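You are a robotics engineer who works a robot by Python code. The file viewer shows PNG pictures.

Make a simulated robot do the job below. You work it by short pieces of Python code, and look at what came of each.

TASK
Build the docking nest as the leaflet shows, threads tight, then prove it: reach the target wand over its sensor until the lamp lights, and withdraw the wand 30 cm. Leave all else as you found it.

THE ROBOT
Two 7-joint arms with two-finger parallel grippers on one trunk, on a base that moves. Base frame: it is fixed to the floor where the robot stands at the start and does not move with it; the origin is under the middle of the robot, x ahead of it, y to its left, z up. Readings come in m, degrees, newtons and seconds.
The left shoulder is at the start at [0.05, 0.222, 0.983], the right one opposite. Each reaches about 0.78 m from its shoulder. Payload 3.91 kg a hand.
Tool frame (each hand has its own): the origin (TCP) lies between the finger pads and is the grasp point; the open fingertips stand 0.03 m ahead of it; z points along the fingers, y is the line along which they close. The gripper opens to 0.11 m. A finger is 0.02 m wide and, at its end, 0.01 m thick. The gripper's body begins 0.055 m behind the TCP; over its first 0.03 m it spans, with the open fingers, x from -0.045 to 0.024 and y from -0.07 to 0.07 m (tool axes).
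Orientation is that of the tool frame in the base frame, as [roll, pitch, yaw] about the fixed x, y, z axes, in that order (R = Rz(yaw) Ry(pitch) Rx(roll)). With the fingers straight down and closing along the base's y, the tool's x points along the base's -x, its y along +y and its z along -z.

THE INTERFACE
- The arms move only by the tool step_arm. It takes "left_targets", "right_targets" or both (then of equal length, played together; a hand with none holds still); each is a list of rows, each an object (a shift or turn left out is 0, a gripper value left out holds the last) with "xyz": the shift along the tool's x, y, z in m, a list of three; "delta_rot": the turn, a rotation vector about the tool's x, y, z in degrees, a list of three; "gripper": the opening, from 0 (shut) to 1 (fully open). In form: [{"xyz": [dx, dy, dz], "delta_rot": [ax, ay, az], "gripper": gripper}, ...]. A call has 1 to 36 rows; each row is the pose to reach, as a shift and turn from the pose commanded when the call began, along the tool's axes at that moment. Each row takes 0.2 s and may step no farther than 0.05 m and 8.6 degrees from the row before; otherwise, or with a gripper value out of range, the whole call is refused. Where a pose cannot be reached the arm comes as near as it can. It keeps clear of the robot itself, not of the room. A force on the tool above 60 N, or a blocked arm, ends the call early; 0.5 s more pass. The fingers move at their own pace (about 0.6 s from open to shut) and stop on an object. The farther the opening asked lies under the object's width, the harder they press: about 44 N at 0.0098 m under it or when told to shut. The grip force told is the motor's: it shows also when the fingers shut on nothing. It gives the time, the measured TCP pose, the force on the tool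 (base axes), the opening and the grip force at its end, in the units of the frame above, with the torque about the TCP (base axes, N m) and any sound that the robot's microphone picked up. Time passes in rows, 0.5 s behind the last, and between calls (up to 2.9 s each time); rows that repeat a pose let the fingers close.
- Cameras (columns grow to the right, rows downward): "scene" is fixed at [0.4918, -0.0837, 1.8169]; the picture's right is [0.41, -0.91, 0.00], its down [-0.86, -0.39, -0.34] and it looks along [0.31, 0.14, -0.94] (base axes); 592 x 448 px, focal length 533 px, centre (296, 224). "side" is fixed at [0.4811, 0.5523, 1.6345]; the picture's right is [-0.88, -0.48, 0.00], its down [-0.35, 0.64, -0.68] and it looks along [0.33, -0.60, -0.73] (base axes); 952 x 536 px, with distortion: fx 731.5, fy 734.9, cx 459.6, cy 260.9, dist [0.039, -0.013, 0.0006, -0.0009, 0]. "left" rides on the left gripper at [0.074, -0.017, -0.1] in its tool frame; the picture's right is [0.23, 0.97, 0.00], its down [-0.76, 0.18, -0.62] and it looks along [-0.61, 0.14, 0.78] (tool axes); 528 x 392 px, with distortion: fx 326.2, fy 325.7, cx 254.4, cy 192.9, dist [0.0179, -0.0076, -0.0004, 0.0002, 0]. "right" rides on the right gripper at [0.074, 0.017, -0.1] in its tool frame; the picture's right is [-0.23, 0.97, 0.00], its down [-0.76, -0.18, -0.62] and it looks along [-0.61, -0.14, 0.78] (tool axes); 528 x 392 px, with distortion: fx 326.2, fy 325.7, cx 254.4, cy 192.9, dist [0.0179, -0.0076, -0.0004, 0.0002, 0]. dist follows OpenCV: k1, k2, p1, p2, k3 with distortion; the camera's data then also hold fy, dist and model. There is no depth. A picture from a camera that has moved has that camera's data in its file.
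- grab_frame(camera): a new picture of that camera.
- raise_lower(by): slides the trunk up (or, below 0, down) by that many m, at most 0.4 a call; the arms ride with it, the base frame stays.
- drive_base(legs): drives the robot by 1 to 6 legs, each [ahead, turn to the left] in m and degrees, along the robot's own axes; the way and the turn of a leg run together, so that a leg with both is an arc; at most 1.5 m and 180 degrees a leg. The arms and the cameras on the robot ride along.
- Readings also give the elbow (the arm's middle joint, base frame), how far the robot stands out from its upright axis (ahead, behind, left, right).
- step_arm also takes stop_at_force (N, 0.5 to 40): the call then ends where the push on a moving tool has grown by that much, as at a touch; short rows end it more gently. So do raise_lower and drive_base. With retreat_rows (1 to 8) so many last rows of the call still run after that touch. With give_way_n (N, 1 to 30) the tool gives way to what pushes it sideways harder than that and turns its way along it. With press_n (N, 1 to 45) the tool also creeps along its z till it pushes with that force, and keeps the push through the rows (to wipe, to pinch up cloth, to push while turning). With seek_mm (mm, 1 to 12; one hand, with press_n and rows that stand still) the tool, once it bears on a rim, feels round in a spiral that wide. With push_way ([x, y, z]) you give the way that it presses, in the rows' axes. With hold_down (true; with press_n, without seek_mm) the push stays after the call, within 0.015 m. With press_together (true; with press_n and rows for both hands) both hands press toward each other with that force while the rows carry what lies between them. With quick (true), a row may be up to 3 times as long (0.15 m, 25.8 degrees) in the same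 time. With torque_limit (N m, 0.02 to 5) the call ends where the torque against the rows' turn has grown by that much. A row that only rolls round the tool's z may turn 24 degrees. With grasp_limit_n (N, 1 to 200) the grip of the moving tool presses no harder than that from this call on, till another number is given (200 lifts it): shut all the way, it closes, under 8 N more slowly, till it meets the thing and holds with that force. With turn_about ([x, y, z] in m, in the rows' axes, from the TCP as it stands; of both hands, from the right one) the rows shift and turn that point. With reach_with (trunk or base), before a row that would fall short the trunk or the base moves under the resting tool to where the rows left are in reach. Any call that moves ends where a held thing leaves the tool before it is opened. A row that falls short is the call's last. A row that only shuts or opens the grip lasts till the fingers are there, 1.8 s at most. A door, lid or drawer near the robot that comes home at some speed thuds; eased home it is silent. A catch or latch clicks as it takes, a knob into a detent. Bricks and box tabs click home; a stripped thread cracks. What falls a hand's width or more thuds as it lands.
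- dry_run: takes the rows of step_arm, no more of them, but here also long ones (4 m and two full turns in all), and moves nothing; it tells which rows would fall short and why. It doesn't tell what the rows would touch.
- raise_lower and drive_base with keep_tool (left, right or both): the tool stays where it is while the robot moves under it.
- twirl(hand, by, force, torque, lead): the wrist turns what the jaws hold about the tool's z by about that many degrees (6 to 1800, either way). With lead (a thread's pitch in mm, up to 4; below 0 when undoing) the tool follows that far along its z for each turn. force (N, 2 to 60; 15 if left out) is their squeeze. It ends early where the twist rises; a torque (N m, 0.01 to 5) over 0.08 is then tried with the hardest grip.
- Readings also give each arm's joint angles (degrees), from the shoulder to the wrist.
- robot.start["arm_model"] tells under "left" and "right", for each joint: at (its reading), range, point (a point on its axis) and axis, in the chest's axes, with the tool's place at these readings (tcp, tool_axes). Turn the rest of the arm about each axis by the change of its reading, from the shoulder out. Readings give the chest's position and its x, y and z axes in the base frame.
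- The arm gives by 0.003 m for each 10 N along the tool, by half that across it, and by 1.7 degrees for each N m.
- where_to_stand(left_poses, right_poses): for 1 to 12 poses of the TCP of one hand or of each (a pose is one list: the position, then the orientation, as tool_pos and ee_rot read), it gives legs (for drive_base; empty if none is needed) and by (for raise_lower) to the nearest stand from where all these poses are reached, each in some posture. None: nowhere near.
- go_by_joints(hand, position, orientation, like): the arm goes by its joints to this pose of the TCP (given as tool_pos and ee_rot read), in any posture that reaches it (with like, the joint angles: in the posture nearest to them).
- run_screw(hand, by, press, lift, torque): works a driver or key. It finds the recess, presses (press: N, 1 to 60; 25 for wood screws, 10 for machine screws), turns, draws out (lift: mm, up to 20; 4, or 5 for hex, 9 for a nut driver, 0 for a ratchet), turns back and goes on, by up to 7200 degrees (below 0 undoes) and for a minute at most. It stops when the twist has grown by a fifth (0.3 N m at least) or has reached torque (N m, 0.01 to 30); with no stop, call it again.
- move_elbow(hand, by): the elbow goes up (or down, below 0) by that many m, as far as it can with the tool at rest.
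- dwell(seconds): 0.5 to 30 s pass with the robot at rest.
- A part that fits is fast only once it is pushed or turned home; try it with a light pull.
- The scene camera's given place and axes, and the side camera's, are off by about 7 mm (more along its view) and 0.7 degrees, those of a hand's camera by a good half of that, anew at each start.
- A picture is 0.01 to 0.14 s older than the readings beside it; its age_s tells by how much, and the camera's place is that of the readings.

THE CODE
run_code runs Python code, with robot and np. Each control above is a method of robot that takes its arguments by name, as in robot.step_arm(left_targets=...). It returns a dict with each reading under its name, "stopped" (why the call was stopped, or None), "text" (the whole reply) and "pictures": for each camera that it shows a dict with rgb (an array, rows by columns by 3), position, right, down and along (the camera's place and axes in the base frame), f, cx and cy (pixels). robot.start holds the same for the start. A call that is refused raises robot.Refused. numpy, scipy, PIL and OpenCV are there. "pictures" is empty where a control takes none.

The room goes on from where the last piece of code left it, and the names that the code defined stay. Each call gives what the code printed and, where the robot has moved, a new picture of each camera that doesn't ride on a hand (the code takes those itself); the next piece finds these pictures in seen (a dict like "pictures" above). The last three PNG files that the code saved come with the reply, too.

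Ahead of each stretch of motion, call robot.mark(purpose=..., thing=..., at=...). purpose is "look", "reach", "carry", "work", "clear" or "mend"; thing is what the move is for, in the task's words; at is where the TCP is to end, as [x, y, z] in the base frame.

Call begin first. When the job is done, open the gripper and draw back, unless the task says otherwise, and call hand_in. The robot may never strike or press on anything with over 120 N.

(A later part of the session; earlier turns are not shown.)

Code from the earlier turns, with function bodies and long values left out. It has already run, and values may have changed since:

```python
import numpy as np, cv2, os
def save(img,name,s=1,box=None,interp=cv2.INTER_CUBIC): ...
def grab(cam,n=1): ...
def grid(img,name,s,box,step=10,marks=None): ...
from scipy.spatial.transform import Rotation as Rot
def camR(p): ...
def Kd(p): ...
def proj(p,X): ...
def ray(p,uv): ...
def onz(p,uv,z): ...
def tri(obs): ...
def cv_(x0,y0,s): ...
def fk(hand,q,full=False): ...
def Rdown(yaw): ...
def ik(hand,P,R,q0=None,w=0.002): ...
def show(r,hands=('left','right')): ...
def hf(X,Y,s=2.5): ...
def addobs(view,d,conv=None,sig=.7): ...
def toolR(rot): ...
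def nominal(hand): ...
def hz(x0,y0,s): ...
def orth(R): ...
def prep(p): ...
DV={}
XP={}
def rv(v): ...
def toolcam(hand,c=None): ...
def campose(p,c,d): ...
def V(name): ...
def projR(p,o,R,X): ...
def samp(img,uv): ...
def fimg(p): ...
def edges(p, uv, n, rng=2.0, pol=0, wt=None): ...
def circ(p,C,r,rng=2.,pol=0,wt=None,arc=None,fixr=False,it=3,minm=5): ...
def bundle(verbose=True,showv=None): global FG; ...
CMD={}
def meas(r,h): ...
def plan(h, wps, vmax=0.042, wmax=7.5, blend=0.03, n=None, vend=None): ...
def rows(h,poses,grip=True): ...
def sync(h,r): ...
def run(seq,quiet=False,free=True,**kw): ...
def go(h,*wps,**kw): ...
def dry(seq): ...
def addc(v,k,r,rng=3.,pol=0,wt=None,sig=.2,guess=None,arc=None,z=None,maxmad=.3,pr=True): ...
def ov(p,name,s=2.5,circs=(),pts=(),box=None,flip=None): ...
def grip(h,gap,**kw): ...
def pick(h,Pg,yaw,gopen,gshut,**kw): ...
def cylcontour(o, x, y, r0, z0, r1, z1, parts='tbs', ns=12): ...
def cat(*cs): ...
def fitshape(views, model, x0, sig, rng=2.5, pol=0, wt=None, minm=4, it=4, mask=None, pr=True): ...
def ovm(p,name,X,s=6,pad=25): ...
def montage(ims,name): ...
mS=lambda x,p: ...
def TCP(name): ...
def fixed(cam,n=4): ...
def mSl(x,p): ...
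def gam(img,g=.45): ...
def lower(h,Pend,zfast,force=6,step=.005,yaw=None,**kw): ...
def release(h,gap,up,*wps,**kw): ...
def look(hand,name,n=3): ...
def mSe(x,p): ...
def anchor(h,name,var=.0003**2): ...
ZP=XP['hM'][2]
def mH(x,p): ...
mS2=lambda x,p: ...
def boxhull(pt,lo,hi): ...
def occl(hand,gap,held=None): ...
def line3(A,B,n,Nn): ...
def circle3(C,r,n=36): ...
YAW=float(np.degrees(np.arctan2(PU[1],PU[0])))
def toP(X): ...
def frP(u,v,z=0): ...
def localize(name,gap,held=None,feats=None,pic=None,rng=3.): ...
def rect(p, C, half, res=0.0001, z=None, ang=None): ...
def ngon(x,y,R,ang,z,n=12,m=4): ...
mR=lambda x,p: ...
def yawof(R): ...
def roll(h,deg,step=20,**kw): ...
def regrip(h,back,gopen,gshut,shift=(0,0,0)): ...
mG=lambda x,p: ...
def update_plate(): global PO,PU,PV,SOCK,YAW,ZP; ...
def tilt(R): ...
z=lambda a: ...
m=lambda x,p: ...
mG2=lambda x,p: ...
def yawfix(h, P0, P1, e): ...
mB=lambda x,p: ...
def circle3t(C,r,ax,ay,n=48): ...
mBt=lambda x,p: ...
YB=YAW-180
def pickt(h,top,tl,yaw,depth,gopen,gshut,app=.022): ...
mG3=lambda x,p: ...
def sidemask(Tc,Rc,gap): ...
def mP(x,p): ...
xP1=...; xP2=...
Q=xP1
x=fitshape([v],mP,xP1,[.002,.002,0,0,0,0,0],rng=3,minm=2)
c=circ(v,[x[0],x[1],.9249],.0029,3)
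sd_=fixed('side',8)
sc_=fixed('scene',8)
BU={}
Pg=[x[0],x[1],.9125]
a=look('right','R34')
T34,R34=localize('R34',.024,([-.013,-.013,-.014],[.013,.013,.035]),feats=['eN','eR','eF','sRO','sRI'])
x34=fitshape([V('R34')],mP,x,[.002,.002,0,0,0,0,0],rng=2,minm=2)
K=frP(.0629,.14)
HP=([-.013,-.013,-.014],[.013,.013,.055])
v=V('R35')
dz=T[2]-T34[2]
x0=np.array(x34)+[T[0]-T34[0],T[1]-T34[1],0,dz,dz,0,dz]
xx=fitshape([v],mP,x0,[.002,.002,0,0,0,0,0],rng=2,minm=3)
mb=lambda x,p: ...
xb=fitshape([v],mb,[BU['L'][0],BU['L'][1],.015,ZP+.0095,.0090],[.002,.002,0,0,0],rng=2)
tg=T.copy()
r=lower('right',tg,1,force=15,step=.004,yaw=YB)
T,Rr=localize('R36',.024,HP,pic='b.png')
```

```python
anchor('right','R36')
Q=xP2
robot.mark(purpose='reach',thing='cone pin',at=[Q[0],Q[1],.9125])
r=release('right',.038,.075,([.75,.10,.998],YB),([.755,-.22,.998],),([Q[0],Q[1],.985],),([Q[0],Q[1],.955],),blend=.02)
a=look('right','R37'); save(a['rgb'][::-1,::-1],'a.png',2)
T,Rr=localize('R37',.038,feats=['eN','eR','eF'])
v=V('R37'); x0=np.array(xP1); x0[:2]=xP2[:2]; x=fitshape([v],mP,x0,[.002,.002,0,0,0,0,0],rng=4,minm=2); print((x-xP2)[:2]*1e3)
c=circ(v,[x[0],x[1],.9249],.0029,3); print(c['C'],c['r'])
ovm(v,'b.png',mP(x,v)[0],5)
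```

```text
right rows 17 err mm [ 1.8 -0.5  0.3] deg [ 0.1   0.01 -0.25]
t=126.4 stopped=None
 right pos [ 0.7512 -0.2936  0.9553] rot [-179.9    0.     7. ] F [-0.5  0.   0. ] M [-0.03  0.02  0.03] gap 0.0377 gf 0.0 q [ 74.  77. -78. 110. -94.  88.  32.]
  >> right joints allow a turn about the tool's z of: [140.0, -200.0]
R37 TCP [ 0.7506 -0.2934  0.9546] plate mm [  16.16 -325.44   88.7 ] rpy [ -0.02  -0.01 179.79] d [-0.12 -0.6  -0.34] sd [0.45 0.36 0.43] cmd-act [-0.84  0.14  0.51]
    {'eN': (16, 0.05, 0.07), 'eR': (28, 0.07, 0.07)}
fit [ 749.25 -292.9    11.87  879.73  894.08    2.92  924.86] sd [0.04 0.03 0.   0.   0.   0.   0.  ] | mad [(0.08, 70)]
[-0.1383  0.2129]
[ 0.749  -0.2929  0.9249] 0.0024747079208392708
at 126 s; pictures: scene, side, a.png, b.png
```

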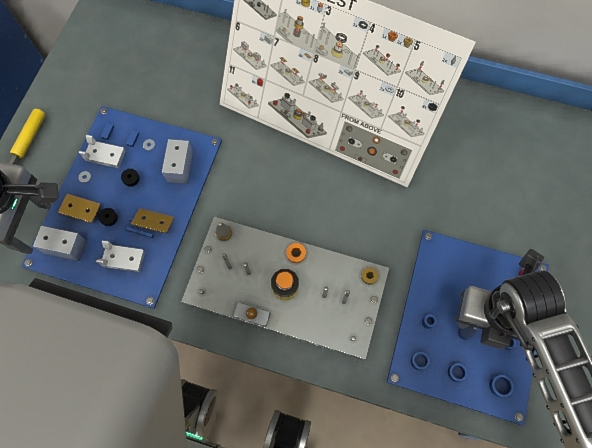

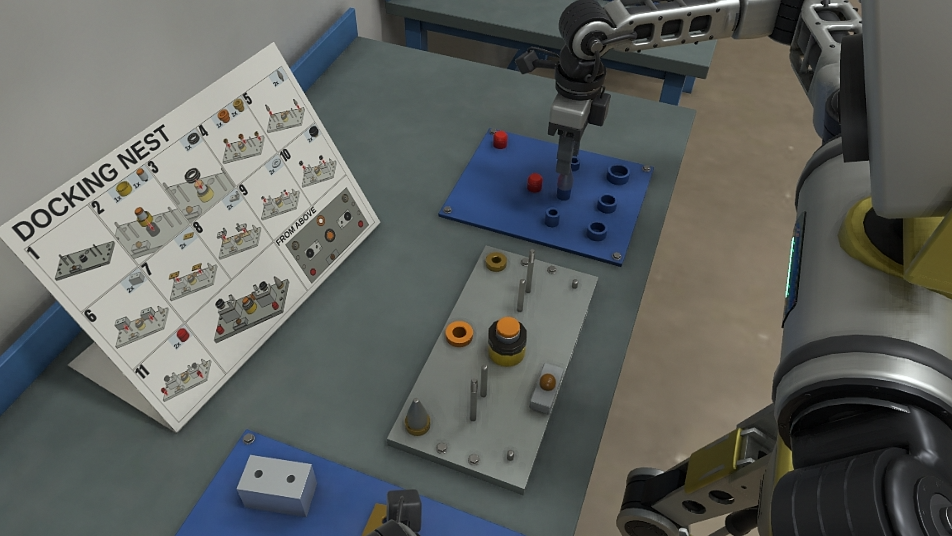

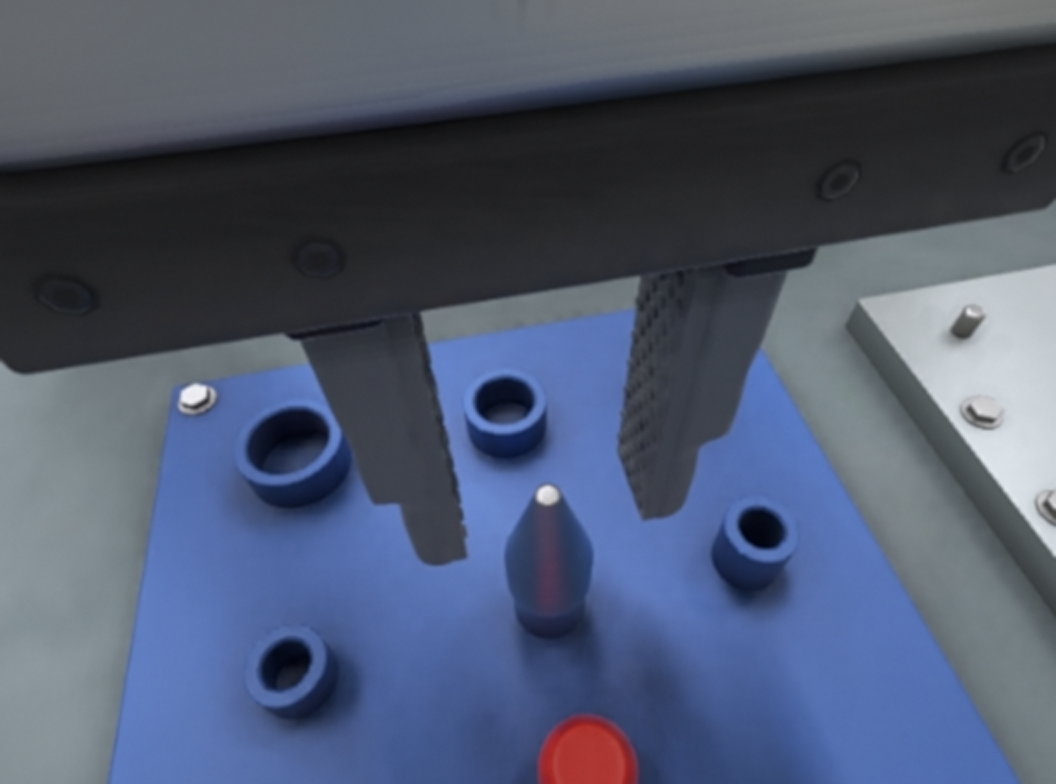

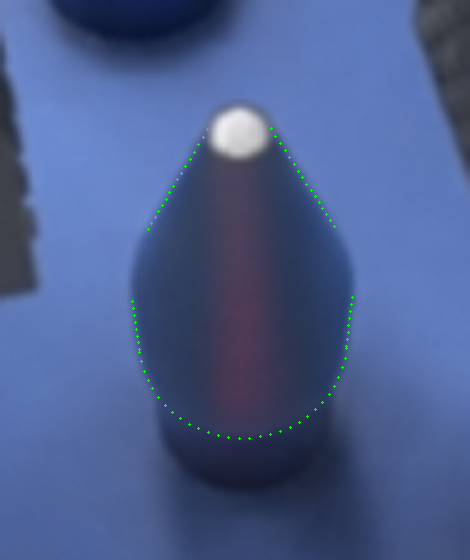

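```python
anchor('right','R37')
Pg=[x[0],x[1],.9125]
r=pick('right',Pg,YB,.038,.012)
a=look('right','R38'); T38,R38=TCP('R38')
x38=fitshape([V('R38')],mP,x,[.002,.002,0,0,0,0,0],rng=3,minm=2); print('in hand',R38.T@(np.r_[x38[:2],x38[3]]-T38)*1e3)
assert .02<r['right_finger_gap']<.026
K=BU['R']
robot.mark(purpose='carry',thing='cone pin',at=[K[0],K[1],.909])
r=go('right',([Pg[0],Pg[1],.96],),([Pg[0]+.005,Pg[1]+.03,.98],),([K[0]-.003,K[1]-.03,.985],),([K[0],K[1],.965],),([K[0],K[1],.938],),blend=.015,vmax=.034)
b=look('right','R39')
T,Rr=localize('R39',.024,HP,pic='b.png'); print(tilt(Rr))
v=V('R39'); dz=T[2]-T38[2]
x0=np.array(x38)+[T[0]-T38[0],T[1]-T38[1],0,dz,dz,0,dz]
xx=fitshape([v],mP,x0,[.002,.002,0,0,0,0,0],rng=2,minm=3); print('pin',toP(xx[:2])*1e3)
xb=fitshape([v],mb,[BU['R'][0],BU['R'][1],.015,ZP+.0095,.0090],[.002,.002,0,0,0],rng=2); print('bush',toP(xb[:2])*1e3)
```

```text
right rows 5 err mm [-0.2 -1.4 -0.8] deg [ 0.   -0.    0.35]
t=128.0 stopped=None
 right pos [ 0.7491 -0.2943  0.9117] rot [180.    0.    7.6] F [-0.6  1.2  0.9] M [ 0.02 -0.01  0.03] gap 0.0228 gf 43.9 q [ 69.  77. -80. 109. -98.  81.  32.]
  >> right joints allow a turn about the tool's z of: [140.0, -200.0]
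fit [ 748.75 -293.49   11.87  879.73  894.08    2.92  924.86] sd [0.05 0.03 0.   0.   0.   0.   0.  ] | mad [(0.25, 72)]
in hand [ 0.4463 -0.0197 32.3846]
right rows 11 err mm [ 0.6 -0.9 -0.1] deg [-0.    0.    0.18]
t=130.6 stopped=None
 right pos [ 0.7745 -0.1039  0.9379] rot [180.    0.    7.6] F [ 0.3  0.3 -1.8] M [ 0.    0.01 -0.01] gap 0.0228 gf 44.1 q [  77.   46.  -82.  105. -100.   91.   58.]
  >> right joints allow a turn about the tool's z of: [110.0, -230.0]
R39 TCP [ 0.7737 -0.1026  0.9382] plate mm [  63.1  -139.16   72.35] rpy [  -0.05    0.06 -179.64] d [-0.02  0.65 -0.08] sd [0.19 0.19 0.58] cmd-act [ 0.32 -0.55 -0.22]
    {'eF': (30, -0.01, 0.08), 'eR': (11, -0.07, 0.07)}
(array([0.04, 0.03]), -172.4)
fit [ 773.95 -102.55   11.87  905.81  920.16    2.92  950.94] sd [0.06 0.03 0.   0.   0.   0.   0.  ] | mad [(0.33, 72)]
pin [  63.3681 -139.1027]
fit [ 773.69 -102.95   15.    875.35    9.  ] sd [0.05 0.05 0.   0.   0.  ] | mad [(0.15, 41)]
bush [  63.0608 -139.4721]
at 131 s; pictures: scene, side, b.png
```

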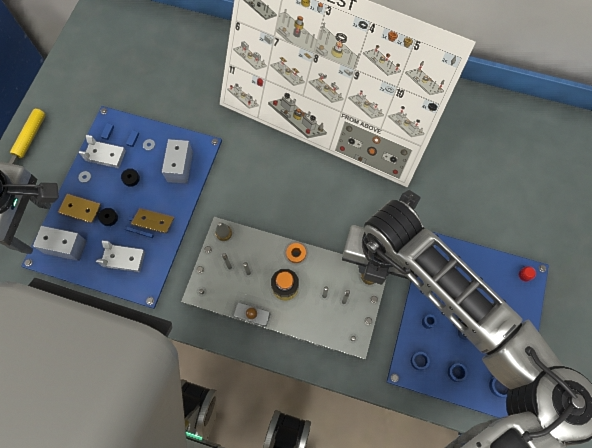

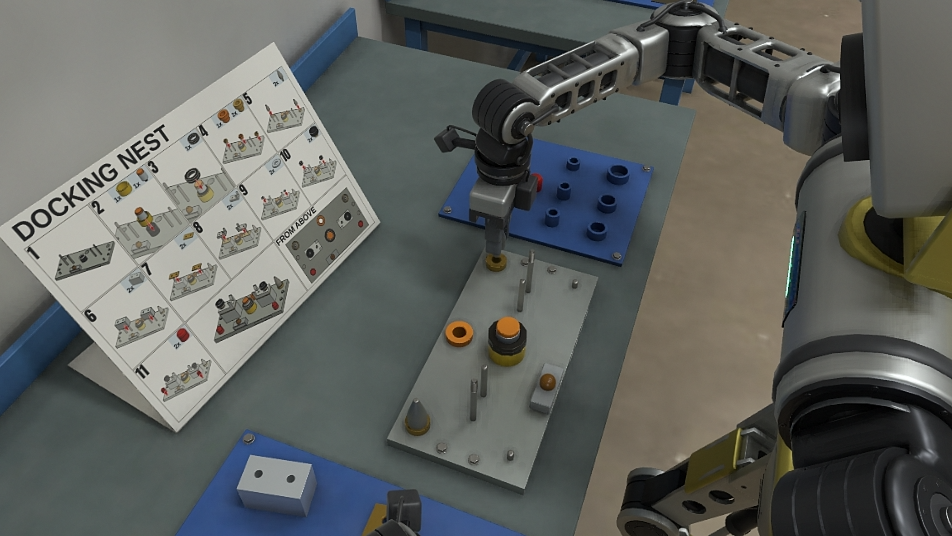

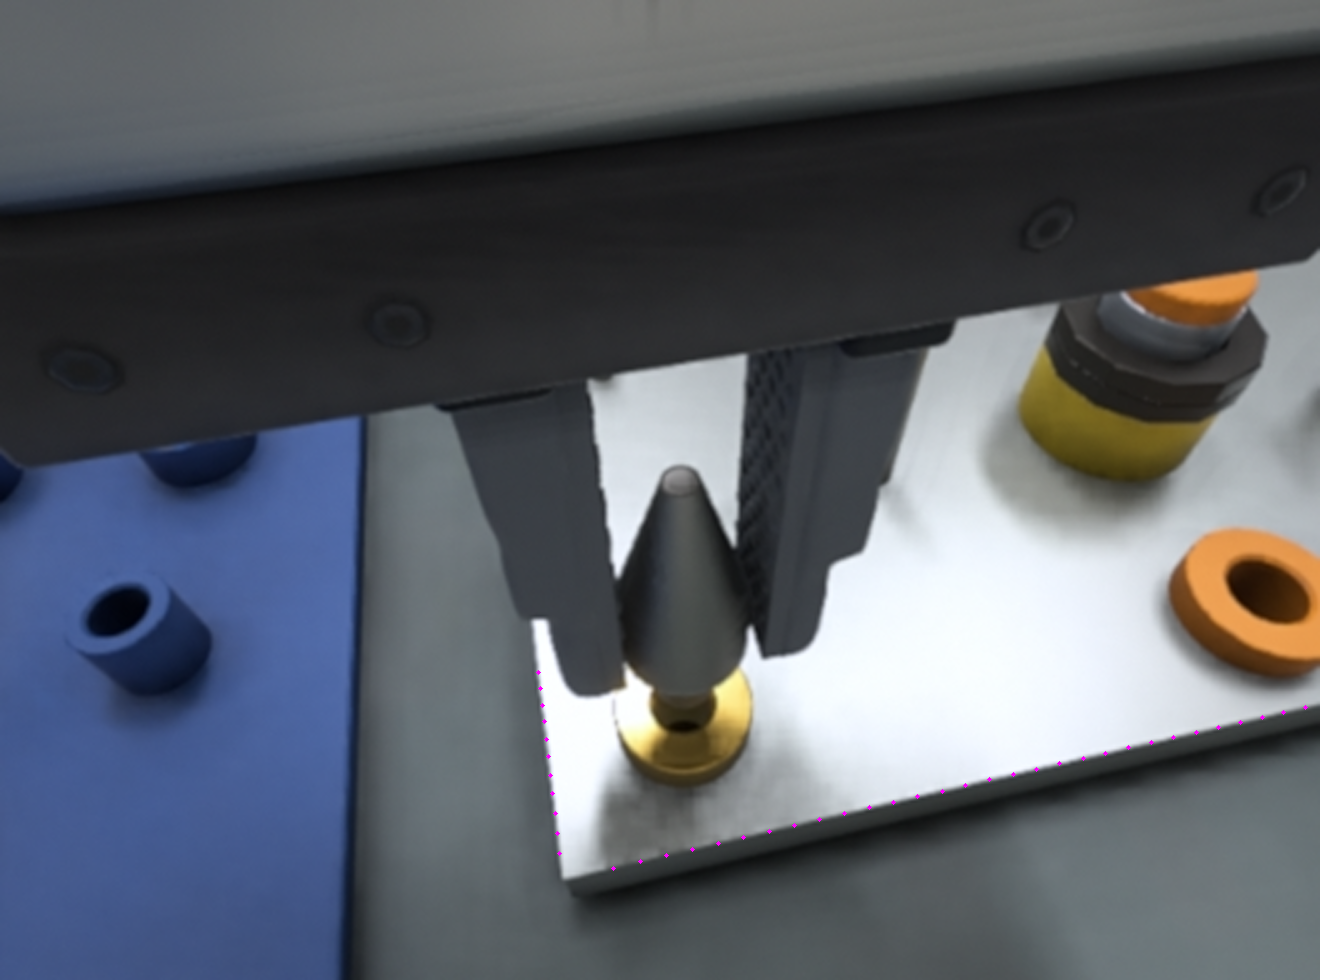

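```python
anchor('right','R39')
tg=T.copy(); tg[:2]+=xb[:2]-xx[:2]; tg[2]=.896
robot.mark(purpose='work',thing='cone pin',at=[tg[0],tg[1],.908])
r=lower('right',tg,1,force=15,step=.004,yaw=YB)
b=look('right','R40'); T,Rr=localize('R40',.024,HP,pic='b.png')
# riser block B from the left hand's view
def box_top(x,y,z,ang,L,W,n=(14,8)):
    a=np.array([np.cos(ang),np.sin(ang),0]); b=np.array([-a[1],a[0],0]); C=np.array([x,y,z])
    return cat(line3(C+a*L/2+b*W/2,C-a*L/2+b*W/2,n[0],b),line3(C+a*L/2-b*W/2,C-a*L/2-b*W/2,n[0],-b),line3(C+a*L/2+b*W/2,C+a*L/2-b*W/2,n[1],a),line3(C-a*L/2+b*W/2,C-a*L/2-b*W/2,n[1],-a))
def holes2(x,y,z,ang,r,n=24):
    a=np.array([np.cos(ang),np.sin(ang),0]); C=np.array([x,y,z]); return cat(circle3(C+a*.018,r,n),circle3(C-a*.018,r,n))
def mBlk(x,p):
    a=np.array([np.cos(x[3]),np.sin(x[3])]); c=x[:2]+a*x[7]
    return cat(box_top(c[0],c[1],x[2],x[3],x[4],x[5]),holes2(x[0],x[1],x[2],x[3],x[6]))
def two(k):
    a,b=XP[k+'_h1'],XP[k+'_h2']; d=a-b; return (a+b)/2,np.arctan2(d[1],d[0]),np.linalg.norm(d)
for k in ('blkA','blkB','crA','crB','shimA','shimB'): C,an,L=two(k); print(k,C,np.degrees(an),L,XP[k+'_h1'][2]-XP[k+'_h2'][2])
C,an,L=two('blkB'); vs=[V(n) for n in ('L2','L0','S0')]
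xK=fitshape(vs,mBlk,[C[0],C[1],C[2],an,.07,.04,.0044,0],[.002,.002,.002,.03,.003,.003,.001,.002],rng=3); print(np.degrees(xK[3]))
montage([ovm(p,None,mBlk(xK,p)[0],s,14) for p,s in zip(vs,(4,7,9))],'a.png')
```

```text
right rows 11 err mm [ 0.4 -0.5 11.9] deg [ 0.01 -0.1  -0.05]
t=133.4 stopped=stopped in row 11 (right hand): the force on the tool changed by as much as was asked; the commanded pose now lies on the row's line, as far along as the tool got
 right pos [ 0.7738 -0.1035  0.9079] rot [-180.    -0.1    7.2] F [-0.8 -0.2  0.9] M [-0.01 -0.01 -0.01] gap 0.0228 gf 43.9 q [  73.   45.  -84.  104. -103.   87.   58.]
  >> right joints allow a turn about the tool's z of: [110.0, -230.0] | stopped in row 11 (right hand): the force on the tool changed by as much as was asked; the commanded pose now lies on the row's line, as far along as the tool got
R40 TCP [ 0.7736 -0.1032  0.9079] plate mm [  62.97 -139.74   42.07] rpy [ -0.06  -0.08 179.92] d [-0.06  0.57 -0.06] sd [0.2  0.19 0.57] cmd-act [-0.21  0.18 -0.01]
    {'eF': (26, -0.01, 0.05), 'eR': (7, -0.07, 0.07)}
blkA [0.8294 0.3192 0.903 ] 19.278328675978692 0.03607919438787145 6.807109391937516e-06
blkB [0.5944 0.4349 0.903 ] 102.28258760323152 0.03608525626851943 -5.402649693064809e-06
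crA [0.6196 0.3228 0.8713] 105.337655011345 0.036396560095043086 -0.0010685147341890078
crB [0.7898 0.4666 0.8709] 100.39162101199479 0.0362165104467296 -0.000327900403272241
shimA [0.707  0.309  0.8673] 98.6527931804406 0.03658670928840283 -0.0017865915768227048
shimB [0.6704 0.4484 0.8688] 97.83930058586446 0.035267152720229414 0.0020045693342805038
fit [ 594.45  434.86  903.02 1785.95   70.07   40.07    4.3     0.05] sd [0.03 0.07 0.16 1.26 0.1  0.07 0.03 0.06] | mad [(0.1, 92), (0.18, 92), (0.14, 92)]
102.32741044874801
at 133 s; pictures: scene, side, b.png, a.png
```

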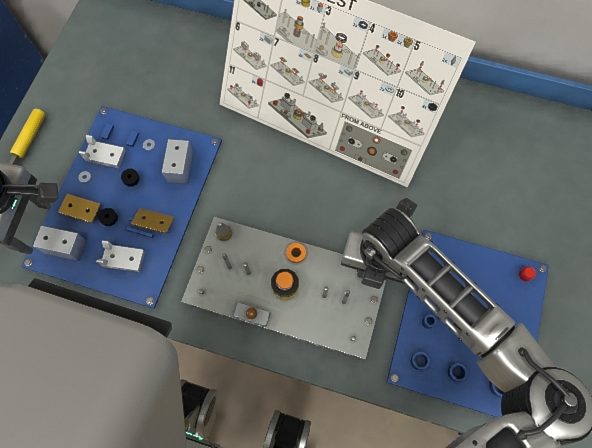

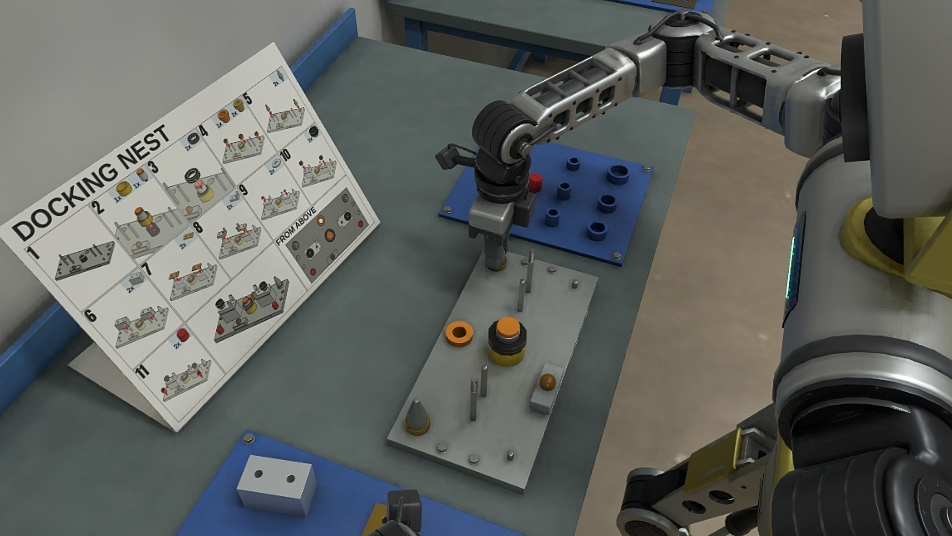

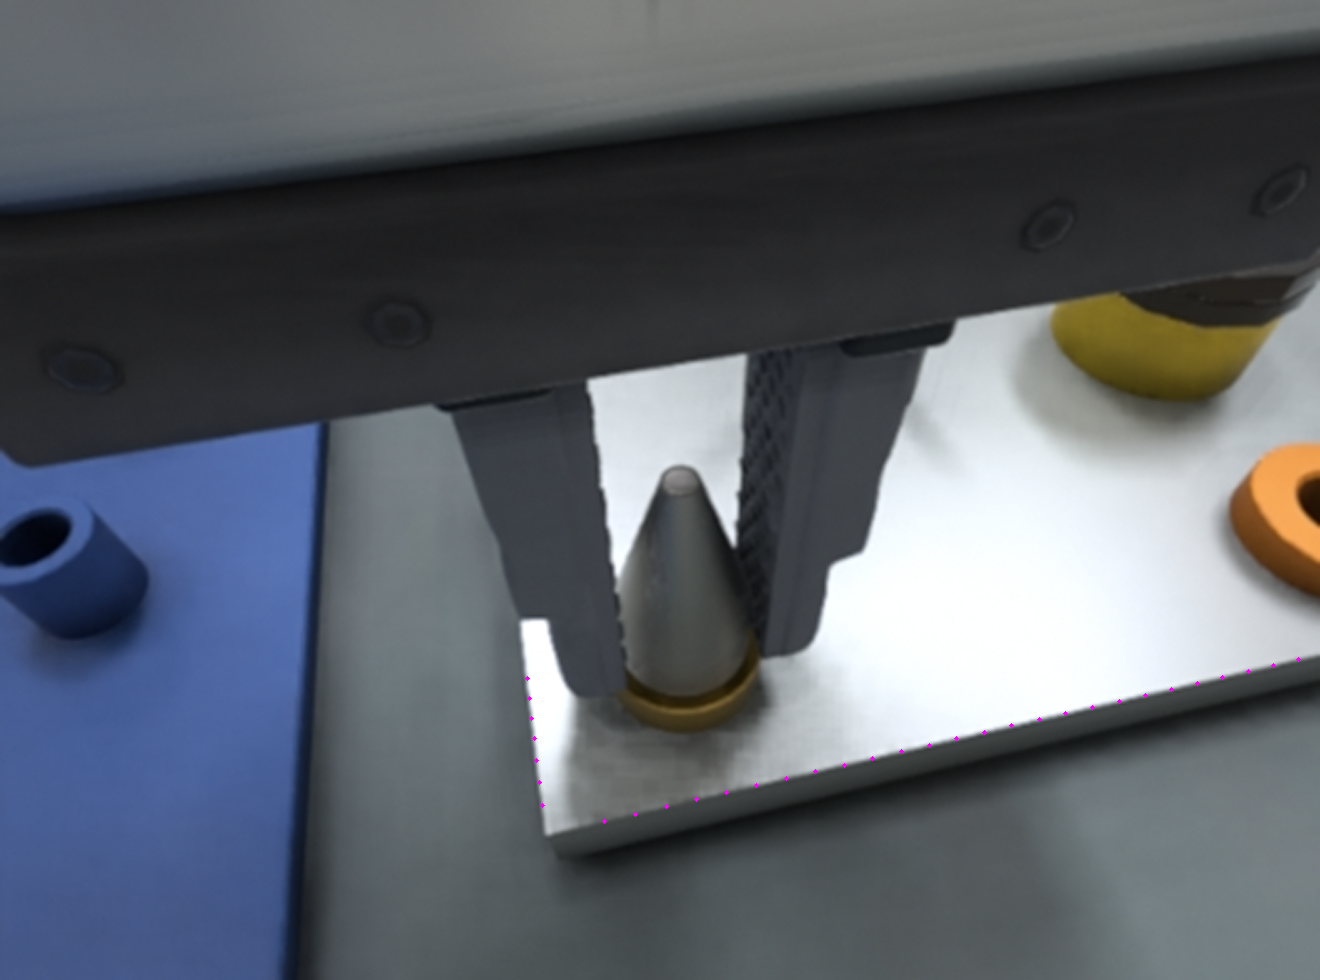

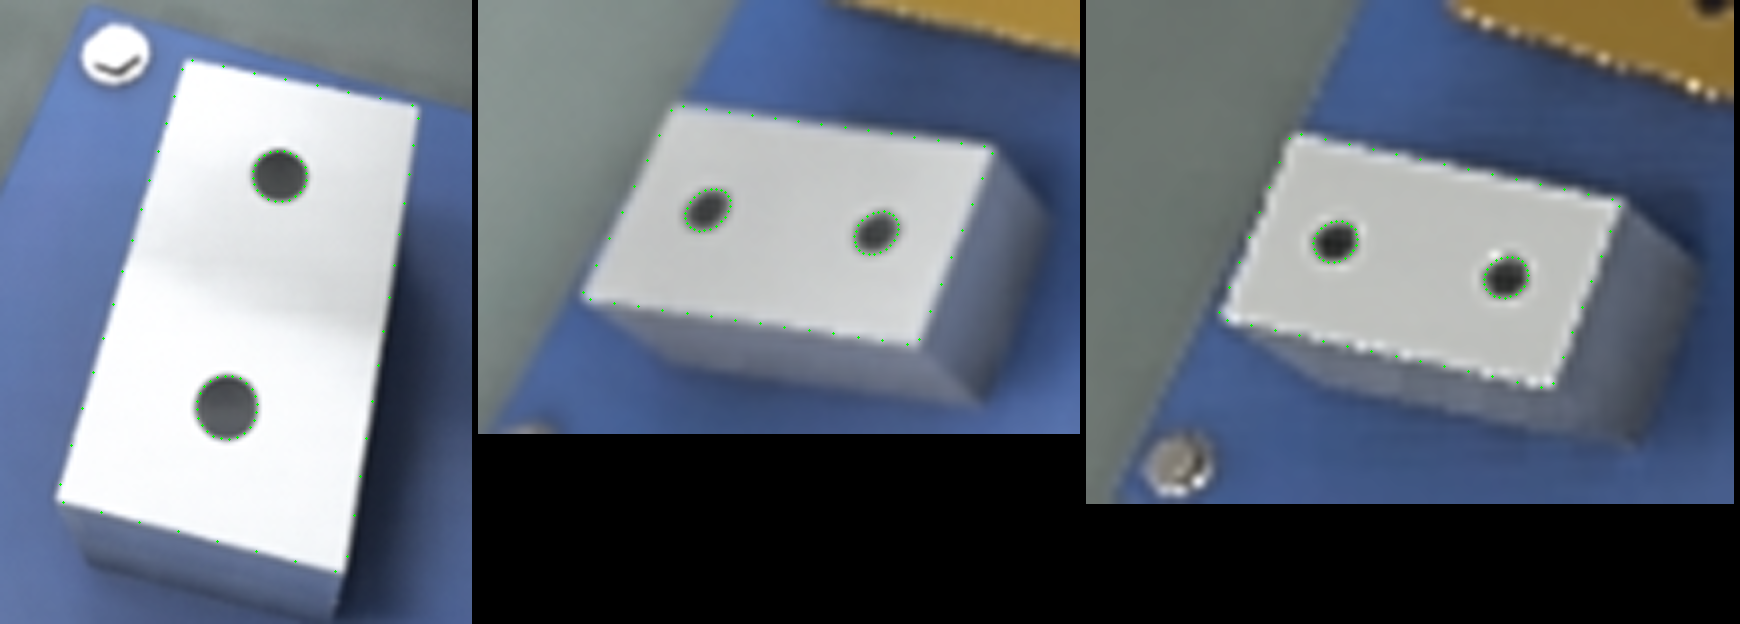

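```python
anchor('right','R40')
Q=XP['cap2']
robot.mark(purpose='clear',thing='cone pin',at=[Q[0],Q[1],.95])
r=release('right',.038,.06,([.79,-.14,.98],YB),([Q[0],Q[1],.95],),blend=.025)
a=look('right','R41'); save(a['rgb'][::-1,::-1],'a.png',2)
show(r,['left'])
b=look('left','L3'); v=V('L3')
x=fitshape([v],mBlk,xK,[.003,.003,0,.03,0,0,0,0],rng=4); print((x-xK)[:2]*1e3,np.degrees(x[3]),TCP('L3')[0],CMD['left']['P'],tilt(TCP('L3')[1]))
ovm(v,'b.png',mBlk(x,v)[0],4)
```

```text
right rows 12 err mm [ 0.7 -0.4 -0.3] deg [ 0.1   0.01 -0.05]
t=136.4 stopped=None
 right pos [ 0.8963 -0.3615  0.9497] rot [-179.9    0.     7.2] F [ 0.5 -1.  -0.7] M [-0.03 -0.02  0.  ] gap 0.0378 gf 0.0 q [ 78.  55. -77.  60. -97.  90.   4.]
  >> right joints allow a turn about the tool's z of: [170.0, -170.0]
t=136.4 stopped=None
 left pos [0.5931 0.4371 1.0005] rot [179.8   0.  -77.7] F [-0.1 -0.2  0.6] M [-0.01 -0.03  0.02] gap 0.0700 gf 0.1 q [ 124.   90. -121.  124.  -88.   92.  -50.]
fit [ 594.47  435.75  903.02 1785.83   70.07   40.07    4.3     0.05] sd [0.03 0.03 0.   1.39 0.   0.   0.   0.  ] | mad [(0.11, 92)]
[0.0187 0.8971] 102.32064983896447 [0.5921 0.4375 1.001 ] [0.5936 0.4366 1.0004] (array([-0.04,  0.19]), 102.27)
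at 136 s; pictures: scene, side, a.png, b.png
```

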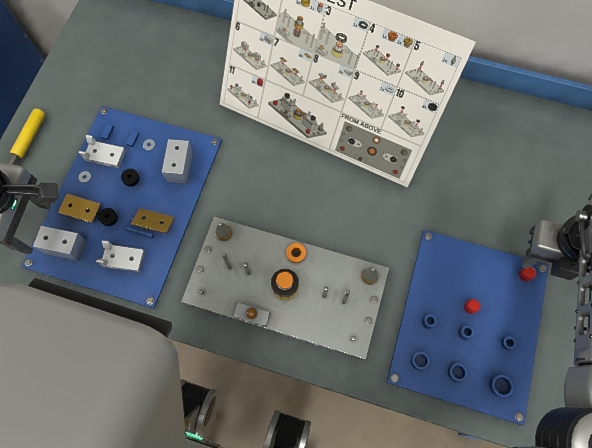

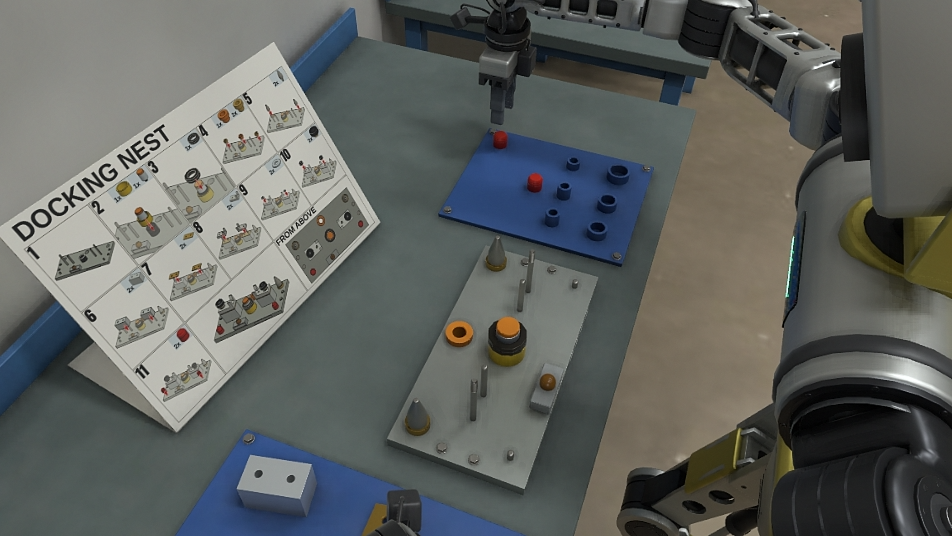

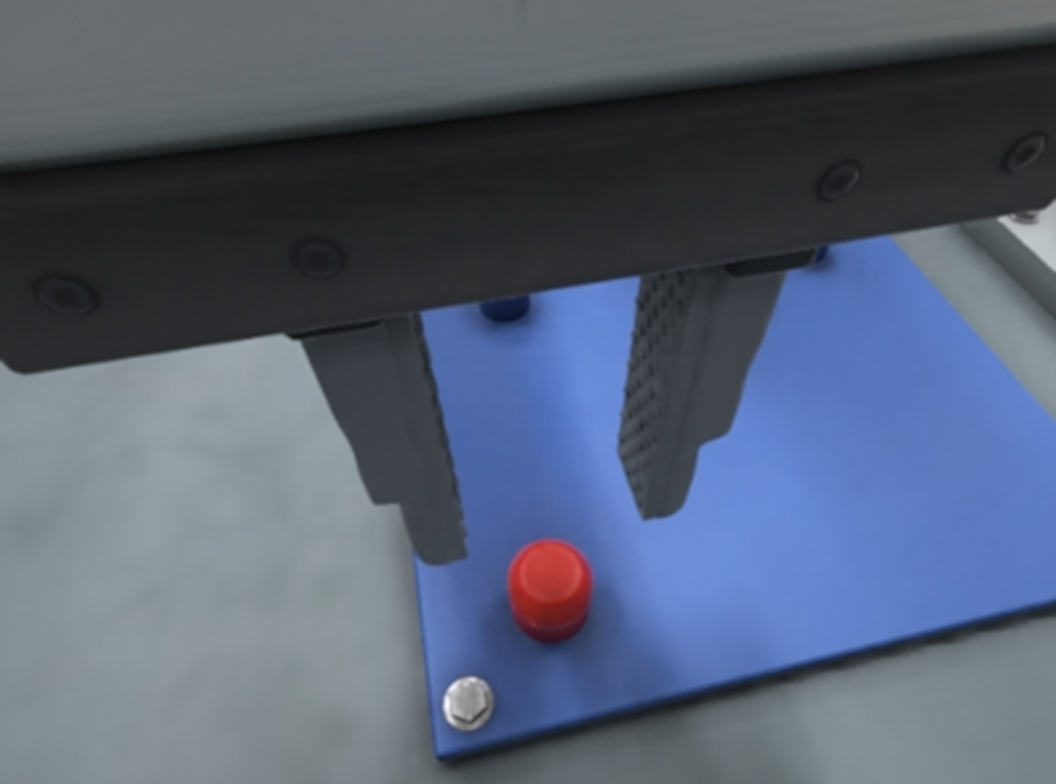

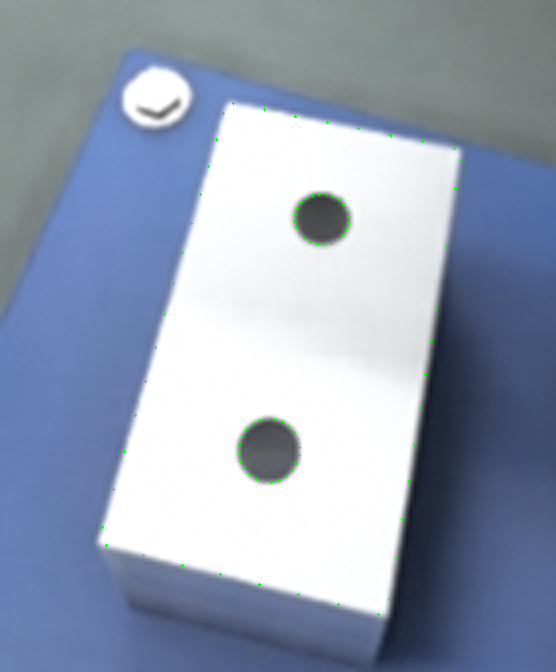

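```python
DV['L3']=np.r_[xK[:2]-x[:2],0,0,0,0]; anchor('left','L3')
Pg=[xK[0],xK[1],.913]; yb=np.degrees(xK[3])
robot.mark(purpose='reach',thing='riser block',at=Pg)
r=pick('left',Pg,yb,.058,.028)
a=look('left','L4'); T4,R4=TCP('L4')
x4=fitshape([V('L4')],mBlk,xK,[.003,.003,0,.03,0,0,0,0],rng=4); print('in hand',R4.T@(x4[:3]-T4)*1e3,np.degrees(x4[3])-yawof(R4))
assert .036<r['left_finger_gap']<.043
YL=YAW+90; K=frP(.0051,-.09)
pl=plan('left',[([Pg[0],Pg[1],.97],),([Pg[0]+.015,Pg[1]-.06,1.035],),([K[0]-.01,K[1]+.04,1.04],YL),([K[0],K[1],1.03],),([K[0],K[1],1.012],)],blend=.02,vmax=.04)
dry({'left':pl})
robot.mark(purpose='carry',thing='riser block',at=[K[0],K[1],.921])
r=run({'left':pl})
b=look('left','L5'); HK=([-.036,-.021,.009],[.036,.021,.056])
T,Rr=localize('L5',.04,HK,pic='b.png'); print(tilt(Rr))
```

```text
left rows 7 err mm [0.5 0.4 0.5] deg [ 0.08  0.12 -0.13]
t=138.4 stopped=None
 left pos [0.595  0.4353 0.9135] rot [179.9   0.1 -77.8] F [0.1 0.1 0.2] M [-0.01 -0.04  0.03] gap 0.0396 gf 43.8 q [ 111.   87. -128.  122.  -98.   76.  -49.]
  >> left joints allow a turn about the tool's z of: [120.0, -220.0]
fit [ 594.11  436.43  903.02 1788.53   70.07   40.07    4.3     0.05] sd [0.03 0.05 0.   1.36 0.   0.   0.   0.  ] | mad [(0.44, 85)]
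in hand [-0.2965  0.1344 10.3829] 0.29509460853547864
every row is in reach
left rows 18 err mm [ 0.5 -1.6 -0.5] deg [0.19 0.12 0.26]
t=142.4 stopped=None
 left pos [ 0.7105 -0.0628  1.0115] rot [179.9   0.2 -82.5] F [-0.1 -1.1 -3.2] M [ 0.01  0.02 -0.02] gap 0.0396 gf 44.3 q [ 106.  -11. -102.   77.  -71.   79.   -5.]
  >> left joints allow a turn about the tool's z of: [160.0, -190.0]
L5 TCP [ 0.7104 -0.0621  1.0118] plate mm [  5.42 -90.93 145.93] rpy [ 0.14 -0.1  90.21] d [ 0.39  0.2  -0.16] sd [0.21 0.22 0.28] cmd-act [-0.31  0.51  0.11]
    {'sRO': (28, 0.02, 0.09), 'sLO': (16, -0.09, 0.09), 'sLI': (11, -0.13, 0.17), 'eF': (19, -0.19, 0.19), 'eN': (27, 0.0, 0.04)}
(array([0.15, 0.03]), 97.46)
at 142 s; pictures: scene, side, b.png
```

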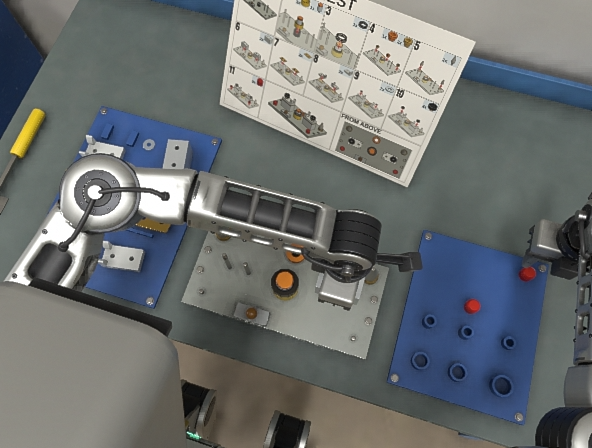

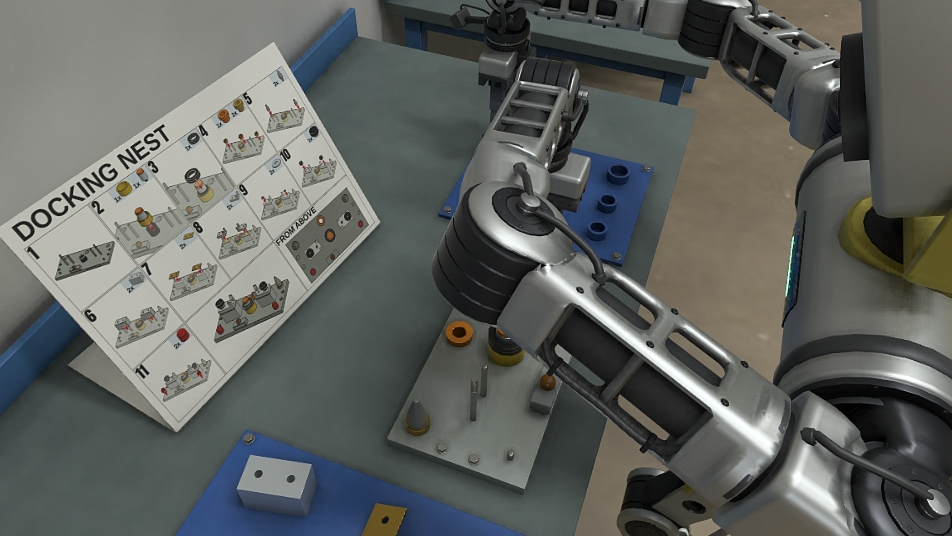

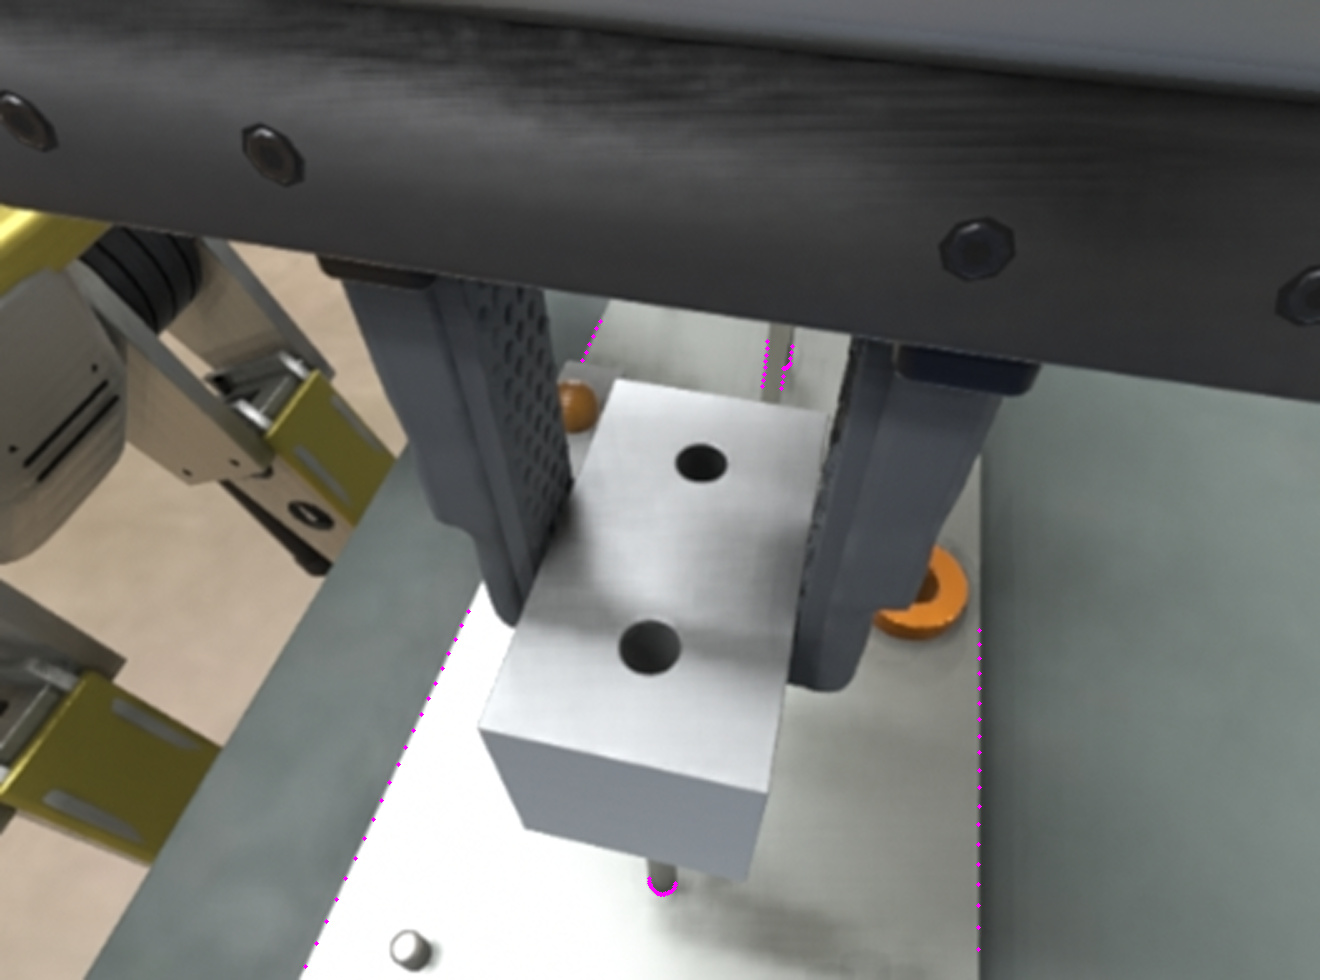

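```python
def posed(local,x):
    R=rv([x[4],x[5],0])@rv([0,0,x[3]]); X,T,Nn=local; return X@R.T+x[:3],T@R.T,Nn@R.T
def blk_local(nearx=-1,Hh=.0447):
    A=np.array
    return cat(box_top(0,0,0,0,.0700,.0400),holes2(0,0,0,0,.0044),line3(A([nearx*.035,.02,-Hh]),A([nearx*.035,-.02,-Hh]),8,A([0,0,-1.])),
      line3(A([nearx*.035,.02,0]),A([nearx*.035,.02,-Hh]),6,A([0,1.,0])),line3(A([nearx*.035,-.02,0]),A([nearx*.035,-.02,-Hh]),6,A([0,-1.,0])))
LB=blk_local()
def fitheld(name,local,dz,sz=.0005,st=.01,dyaw=0,rng=3,pic='a.png',s=4,**kw):
    T,R=TCP(name); v=V(name); t=tilt(R)[0]
    x=fitshape([v],lambda x,p:posed(local,x),np.r_[T+R@[0,0,dz],np.radians(yawof(R)+dyaw),np.radians(t)],[.002,.002,sz,.03,st,st],rng=rng,**kw)
    print('  part: plate mm',np.round(toP(x[:3])*1e3,2),'yaw-plate',round((np.degrees(x[3])-YAW+180)%360-180,2),'tilt',np.round(np.degrees(x[4:]),2),'in hand',np.round(R.T@(x[:3]-T)*1e3,2))
    if pic: ovm(v,pic,posed(local,x)[0],s)
    return x
x=fitheld('L4',LB,.0104,pic=None); x=fitheld('L5',LB,.0104)
```

```text
fit [ 594.41  435.64  904.23 1785.7    -0.47   -0.55] sd [0.03 0.04 0.07 1.03 1.06 1.96] | mad [(0.14, 108)]
  part: plate mm [-46.88 417.43  38.39] yaw-plate 95.07 tilt [-0.03 -0.03] in hand [0.54 0.01 9.16]
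fit [ 710.37  -62.46 1002.48 1702.02    1.75   -3.5 ] sd [0.03 0.04 0.08 1.06 1.17 2.04] | mad [(0.13, 105)]
  part: plate mm [  5.35 -91.32 136.63] yaw-plate 90.28 tilt [ 0.1 -0.2] in hand [0.42 0.07 9.3 ]
at 142 s; pictures: a.png
```

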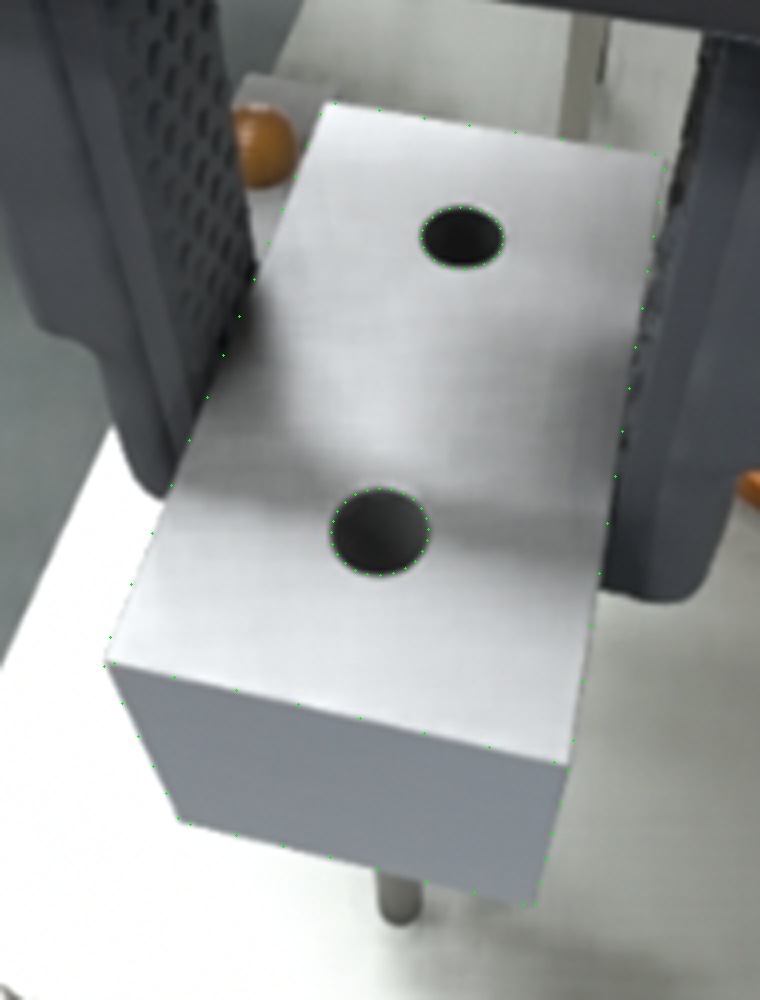

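```python
def align(h,name,x,target,ang,zend):
    # tool pose that puts the fitted part level at target (xy) with heading ang (deg)
    T,R=TCP(name); Rp=rv([x[4],x[5],0])@rv([0,0,x[3]]); dR=rv([0,0,np.radians(ang)])@Rp.T
    Rn=dR@R; Pn=np.r_[target[:2],0]+dR@(T-x[:3]); Pn[2]=zend
    CMD[h]['P']=T.copy(); CMD[h]['R']=R.copy(); CMD[h]['var']=.0003**2
    print('shift mm',np.round((Pn-T)[:2]*1e3,2),'turn',np.round(np.degrees(Rot.from_matrix(dR).as_rotvec()),2))
    return Pn,Rn
tg,Rn=align('left','L5',x,frP(.0051,-.09),YL,.916)
r=lower('left',tg,1.1,force=7,step=.005,yaw=Rn)
b=look('left','L6'); T,Rr=localize('L6',.04,HK,pic='b.png'); x=fitheld('L6',LB,.0093,pic=None)
```

```text
shift mm [-0.38  1.3 ] turn [-0.1   0.2  -0.28]
left rows 20 err mm [-0.4 -0.4  4.7] deg [-0.05 -0.23 -0.28]
t=147.2 stopped=stopped in row 20 (left hand): the force on the tool changed by as much as was asked; the commanded pose now lies on the row's line, as far along as the tool got
 left pos [ 0.7096 -0.0612  0.9207] rot [-180.     0.   -83.1] F [-0.2  0.3 -2. ] M [-0.01  0.05  0.02] gap 0.0396 gf 44.5 q [  96.  -13. -110.   76.  -78.   71.   -4.]
  >> left joints allow a turn about the tool's z of: [160.0, -180.0] | stopped in row 20 (left hand): the force on the tool changed by as much as was asked; the commanded pose now lies on the row's line, as far along as the tool got
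L6 TCP [ 0.7101 -0.0612  0.92  ] plate mm [  5.29 -89.99  54.12] rpy [ 0.06 -0.08 89.67] d [ 0.26  0.03 -0.63] sd [0.16 0.6  0.15] cmd-act [-0.13  0.39  0.73]
    {'eF': (23, -0.03, 0.09), 'eN': (19, -0.06, 0.1)}
fit [ 710.14  -61.6   910.63 1692.56    0.24   -3.45] sd [0.04 0.05 0.09 1.25 1.17 2.43] | mad [(0.21, 89)]
  part: plate mm [  5.23 -90.43  44.78] yaw-plate 89.73 tilt [ 0.01 -0.2 ] in hand [0.45 0.06 9.34]
at 147 s; pictures: scene, side, b.png
```

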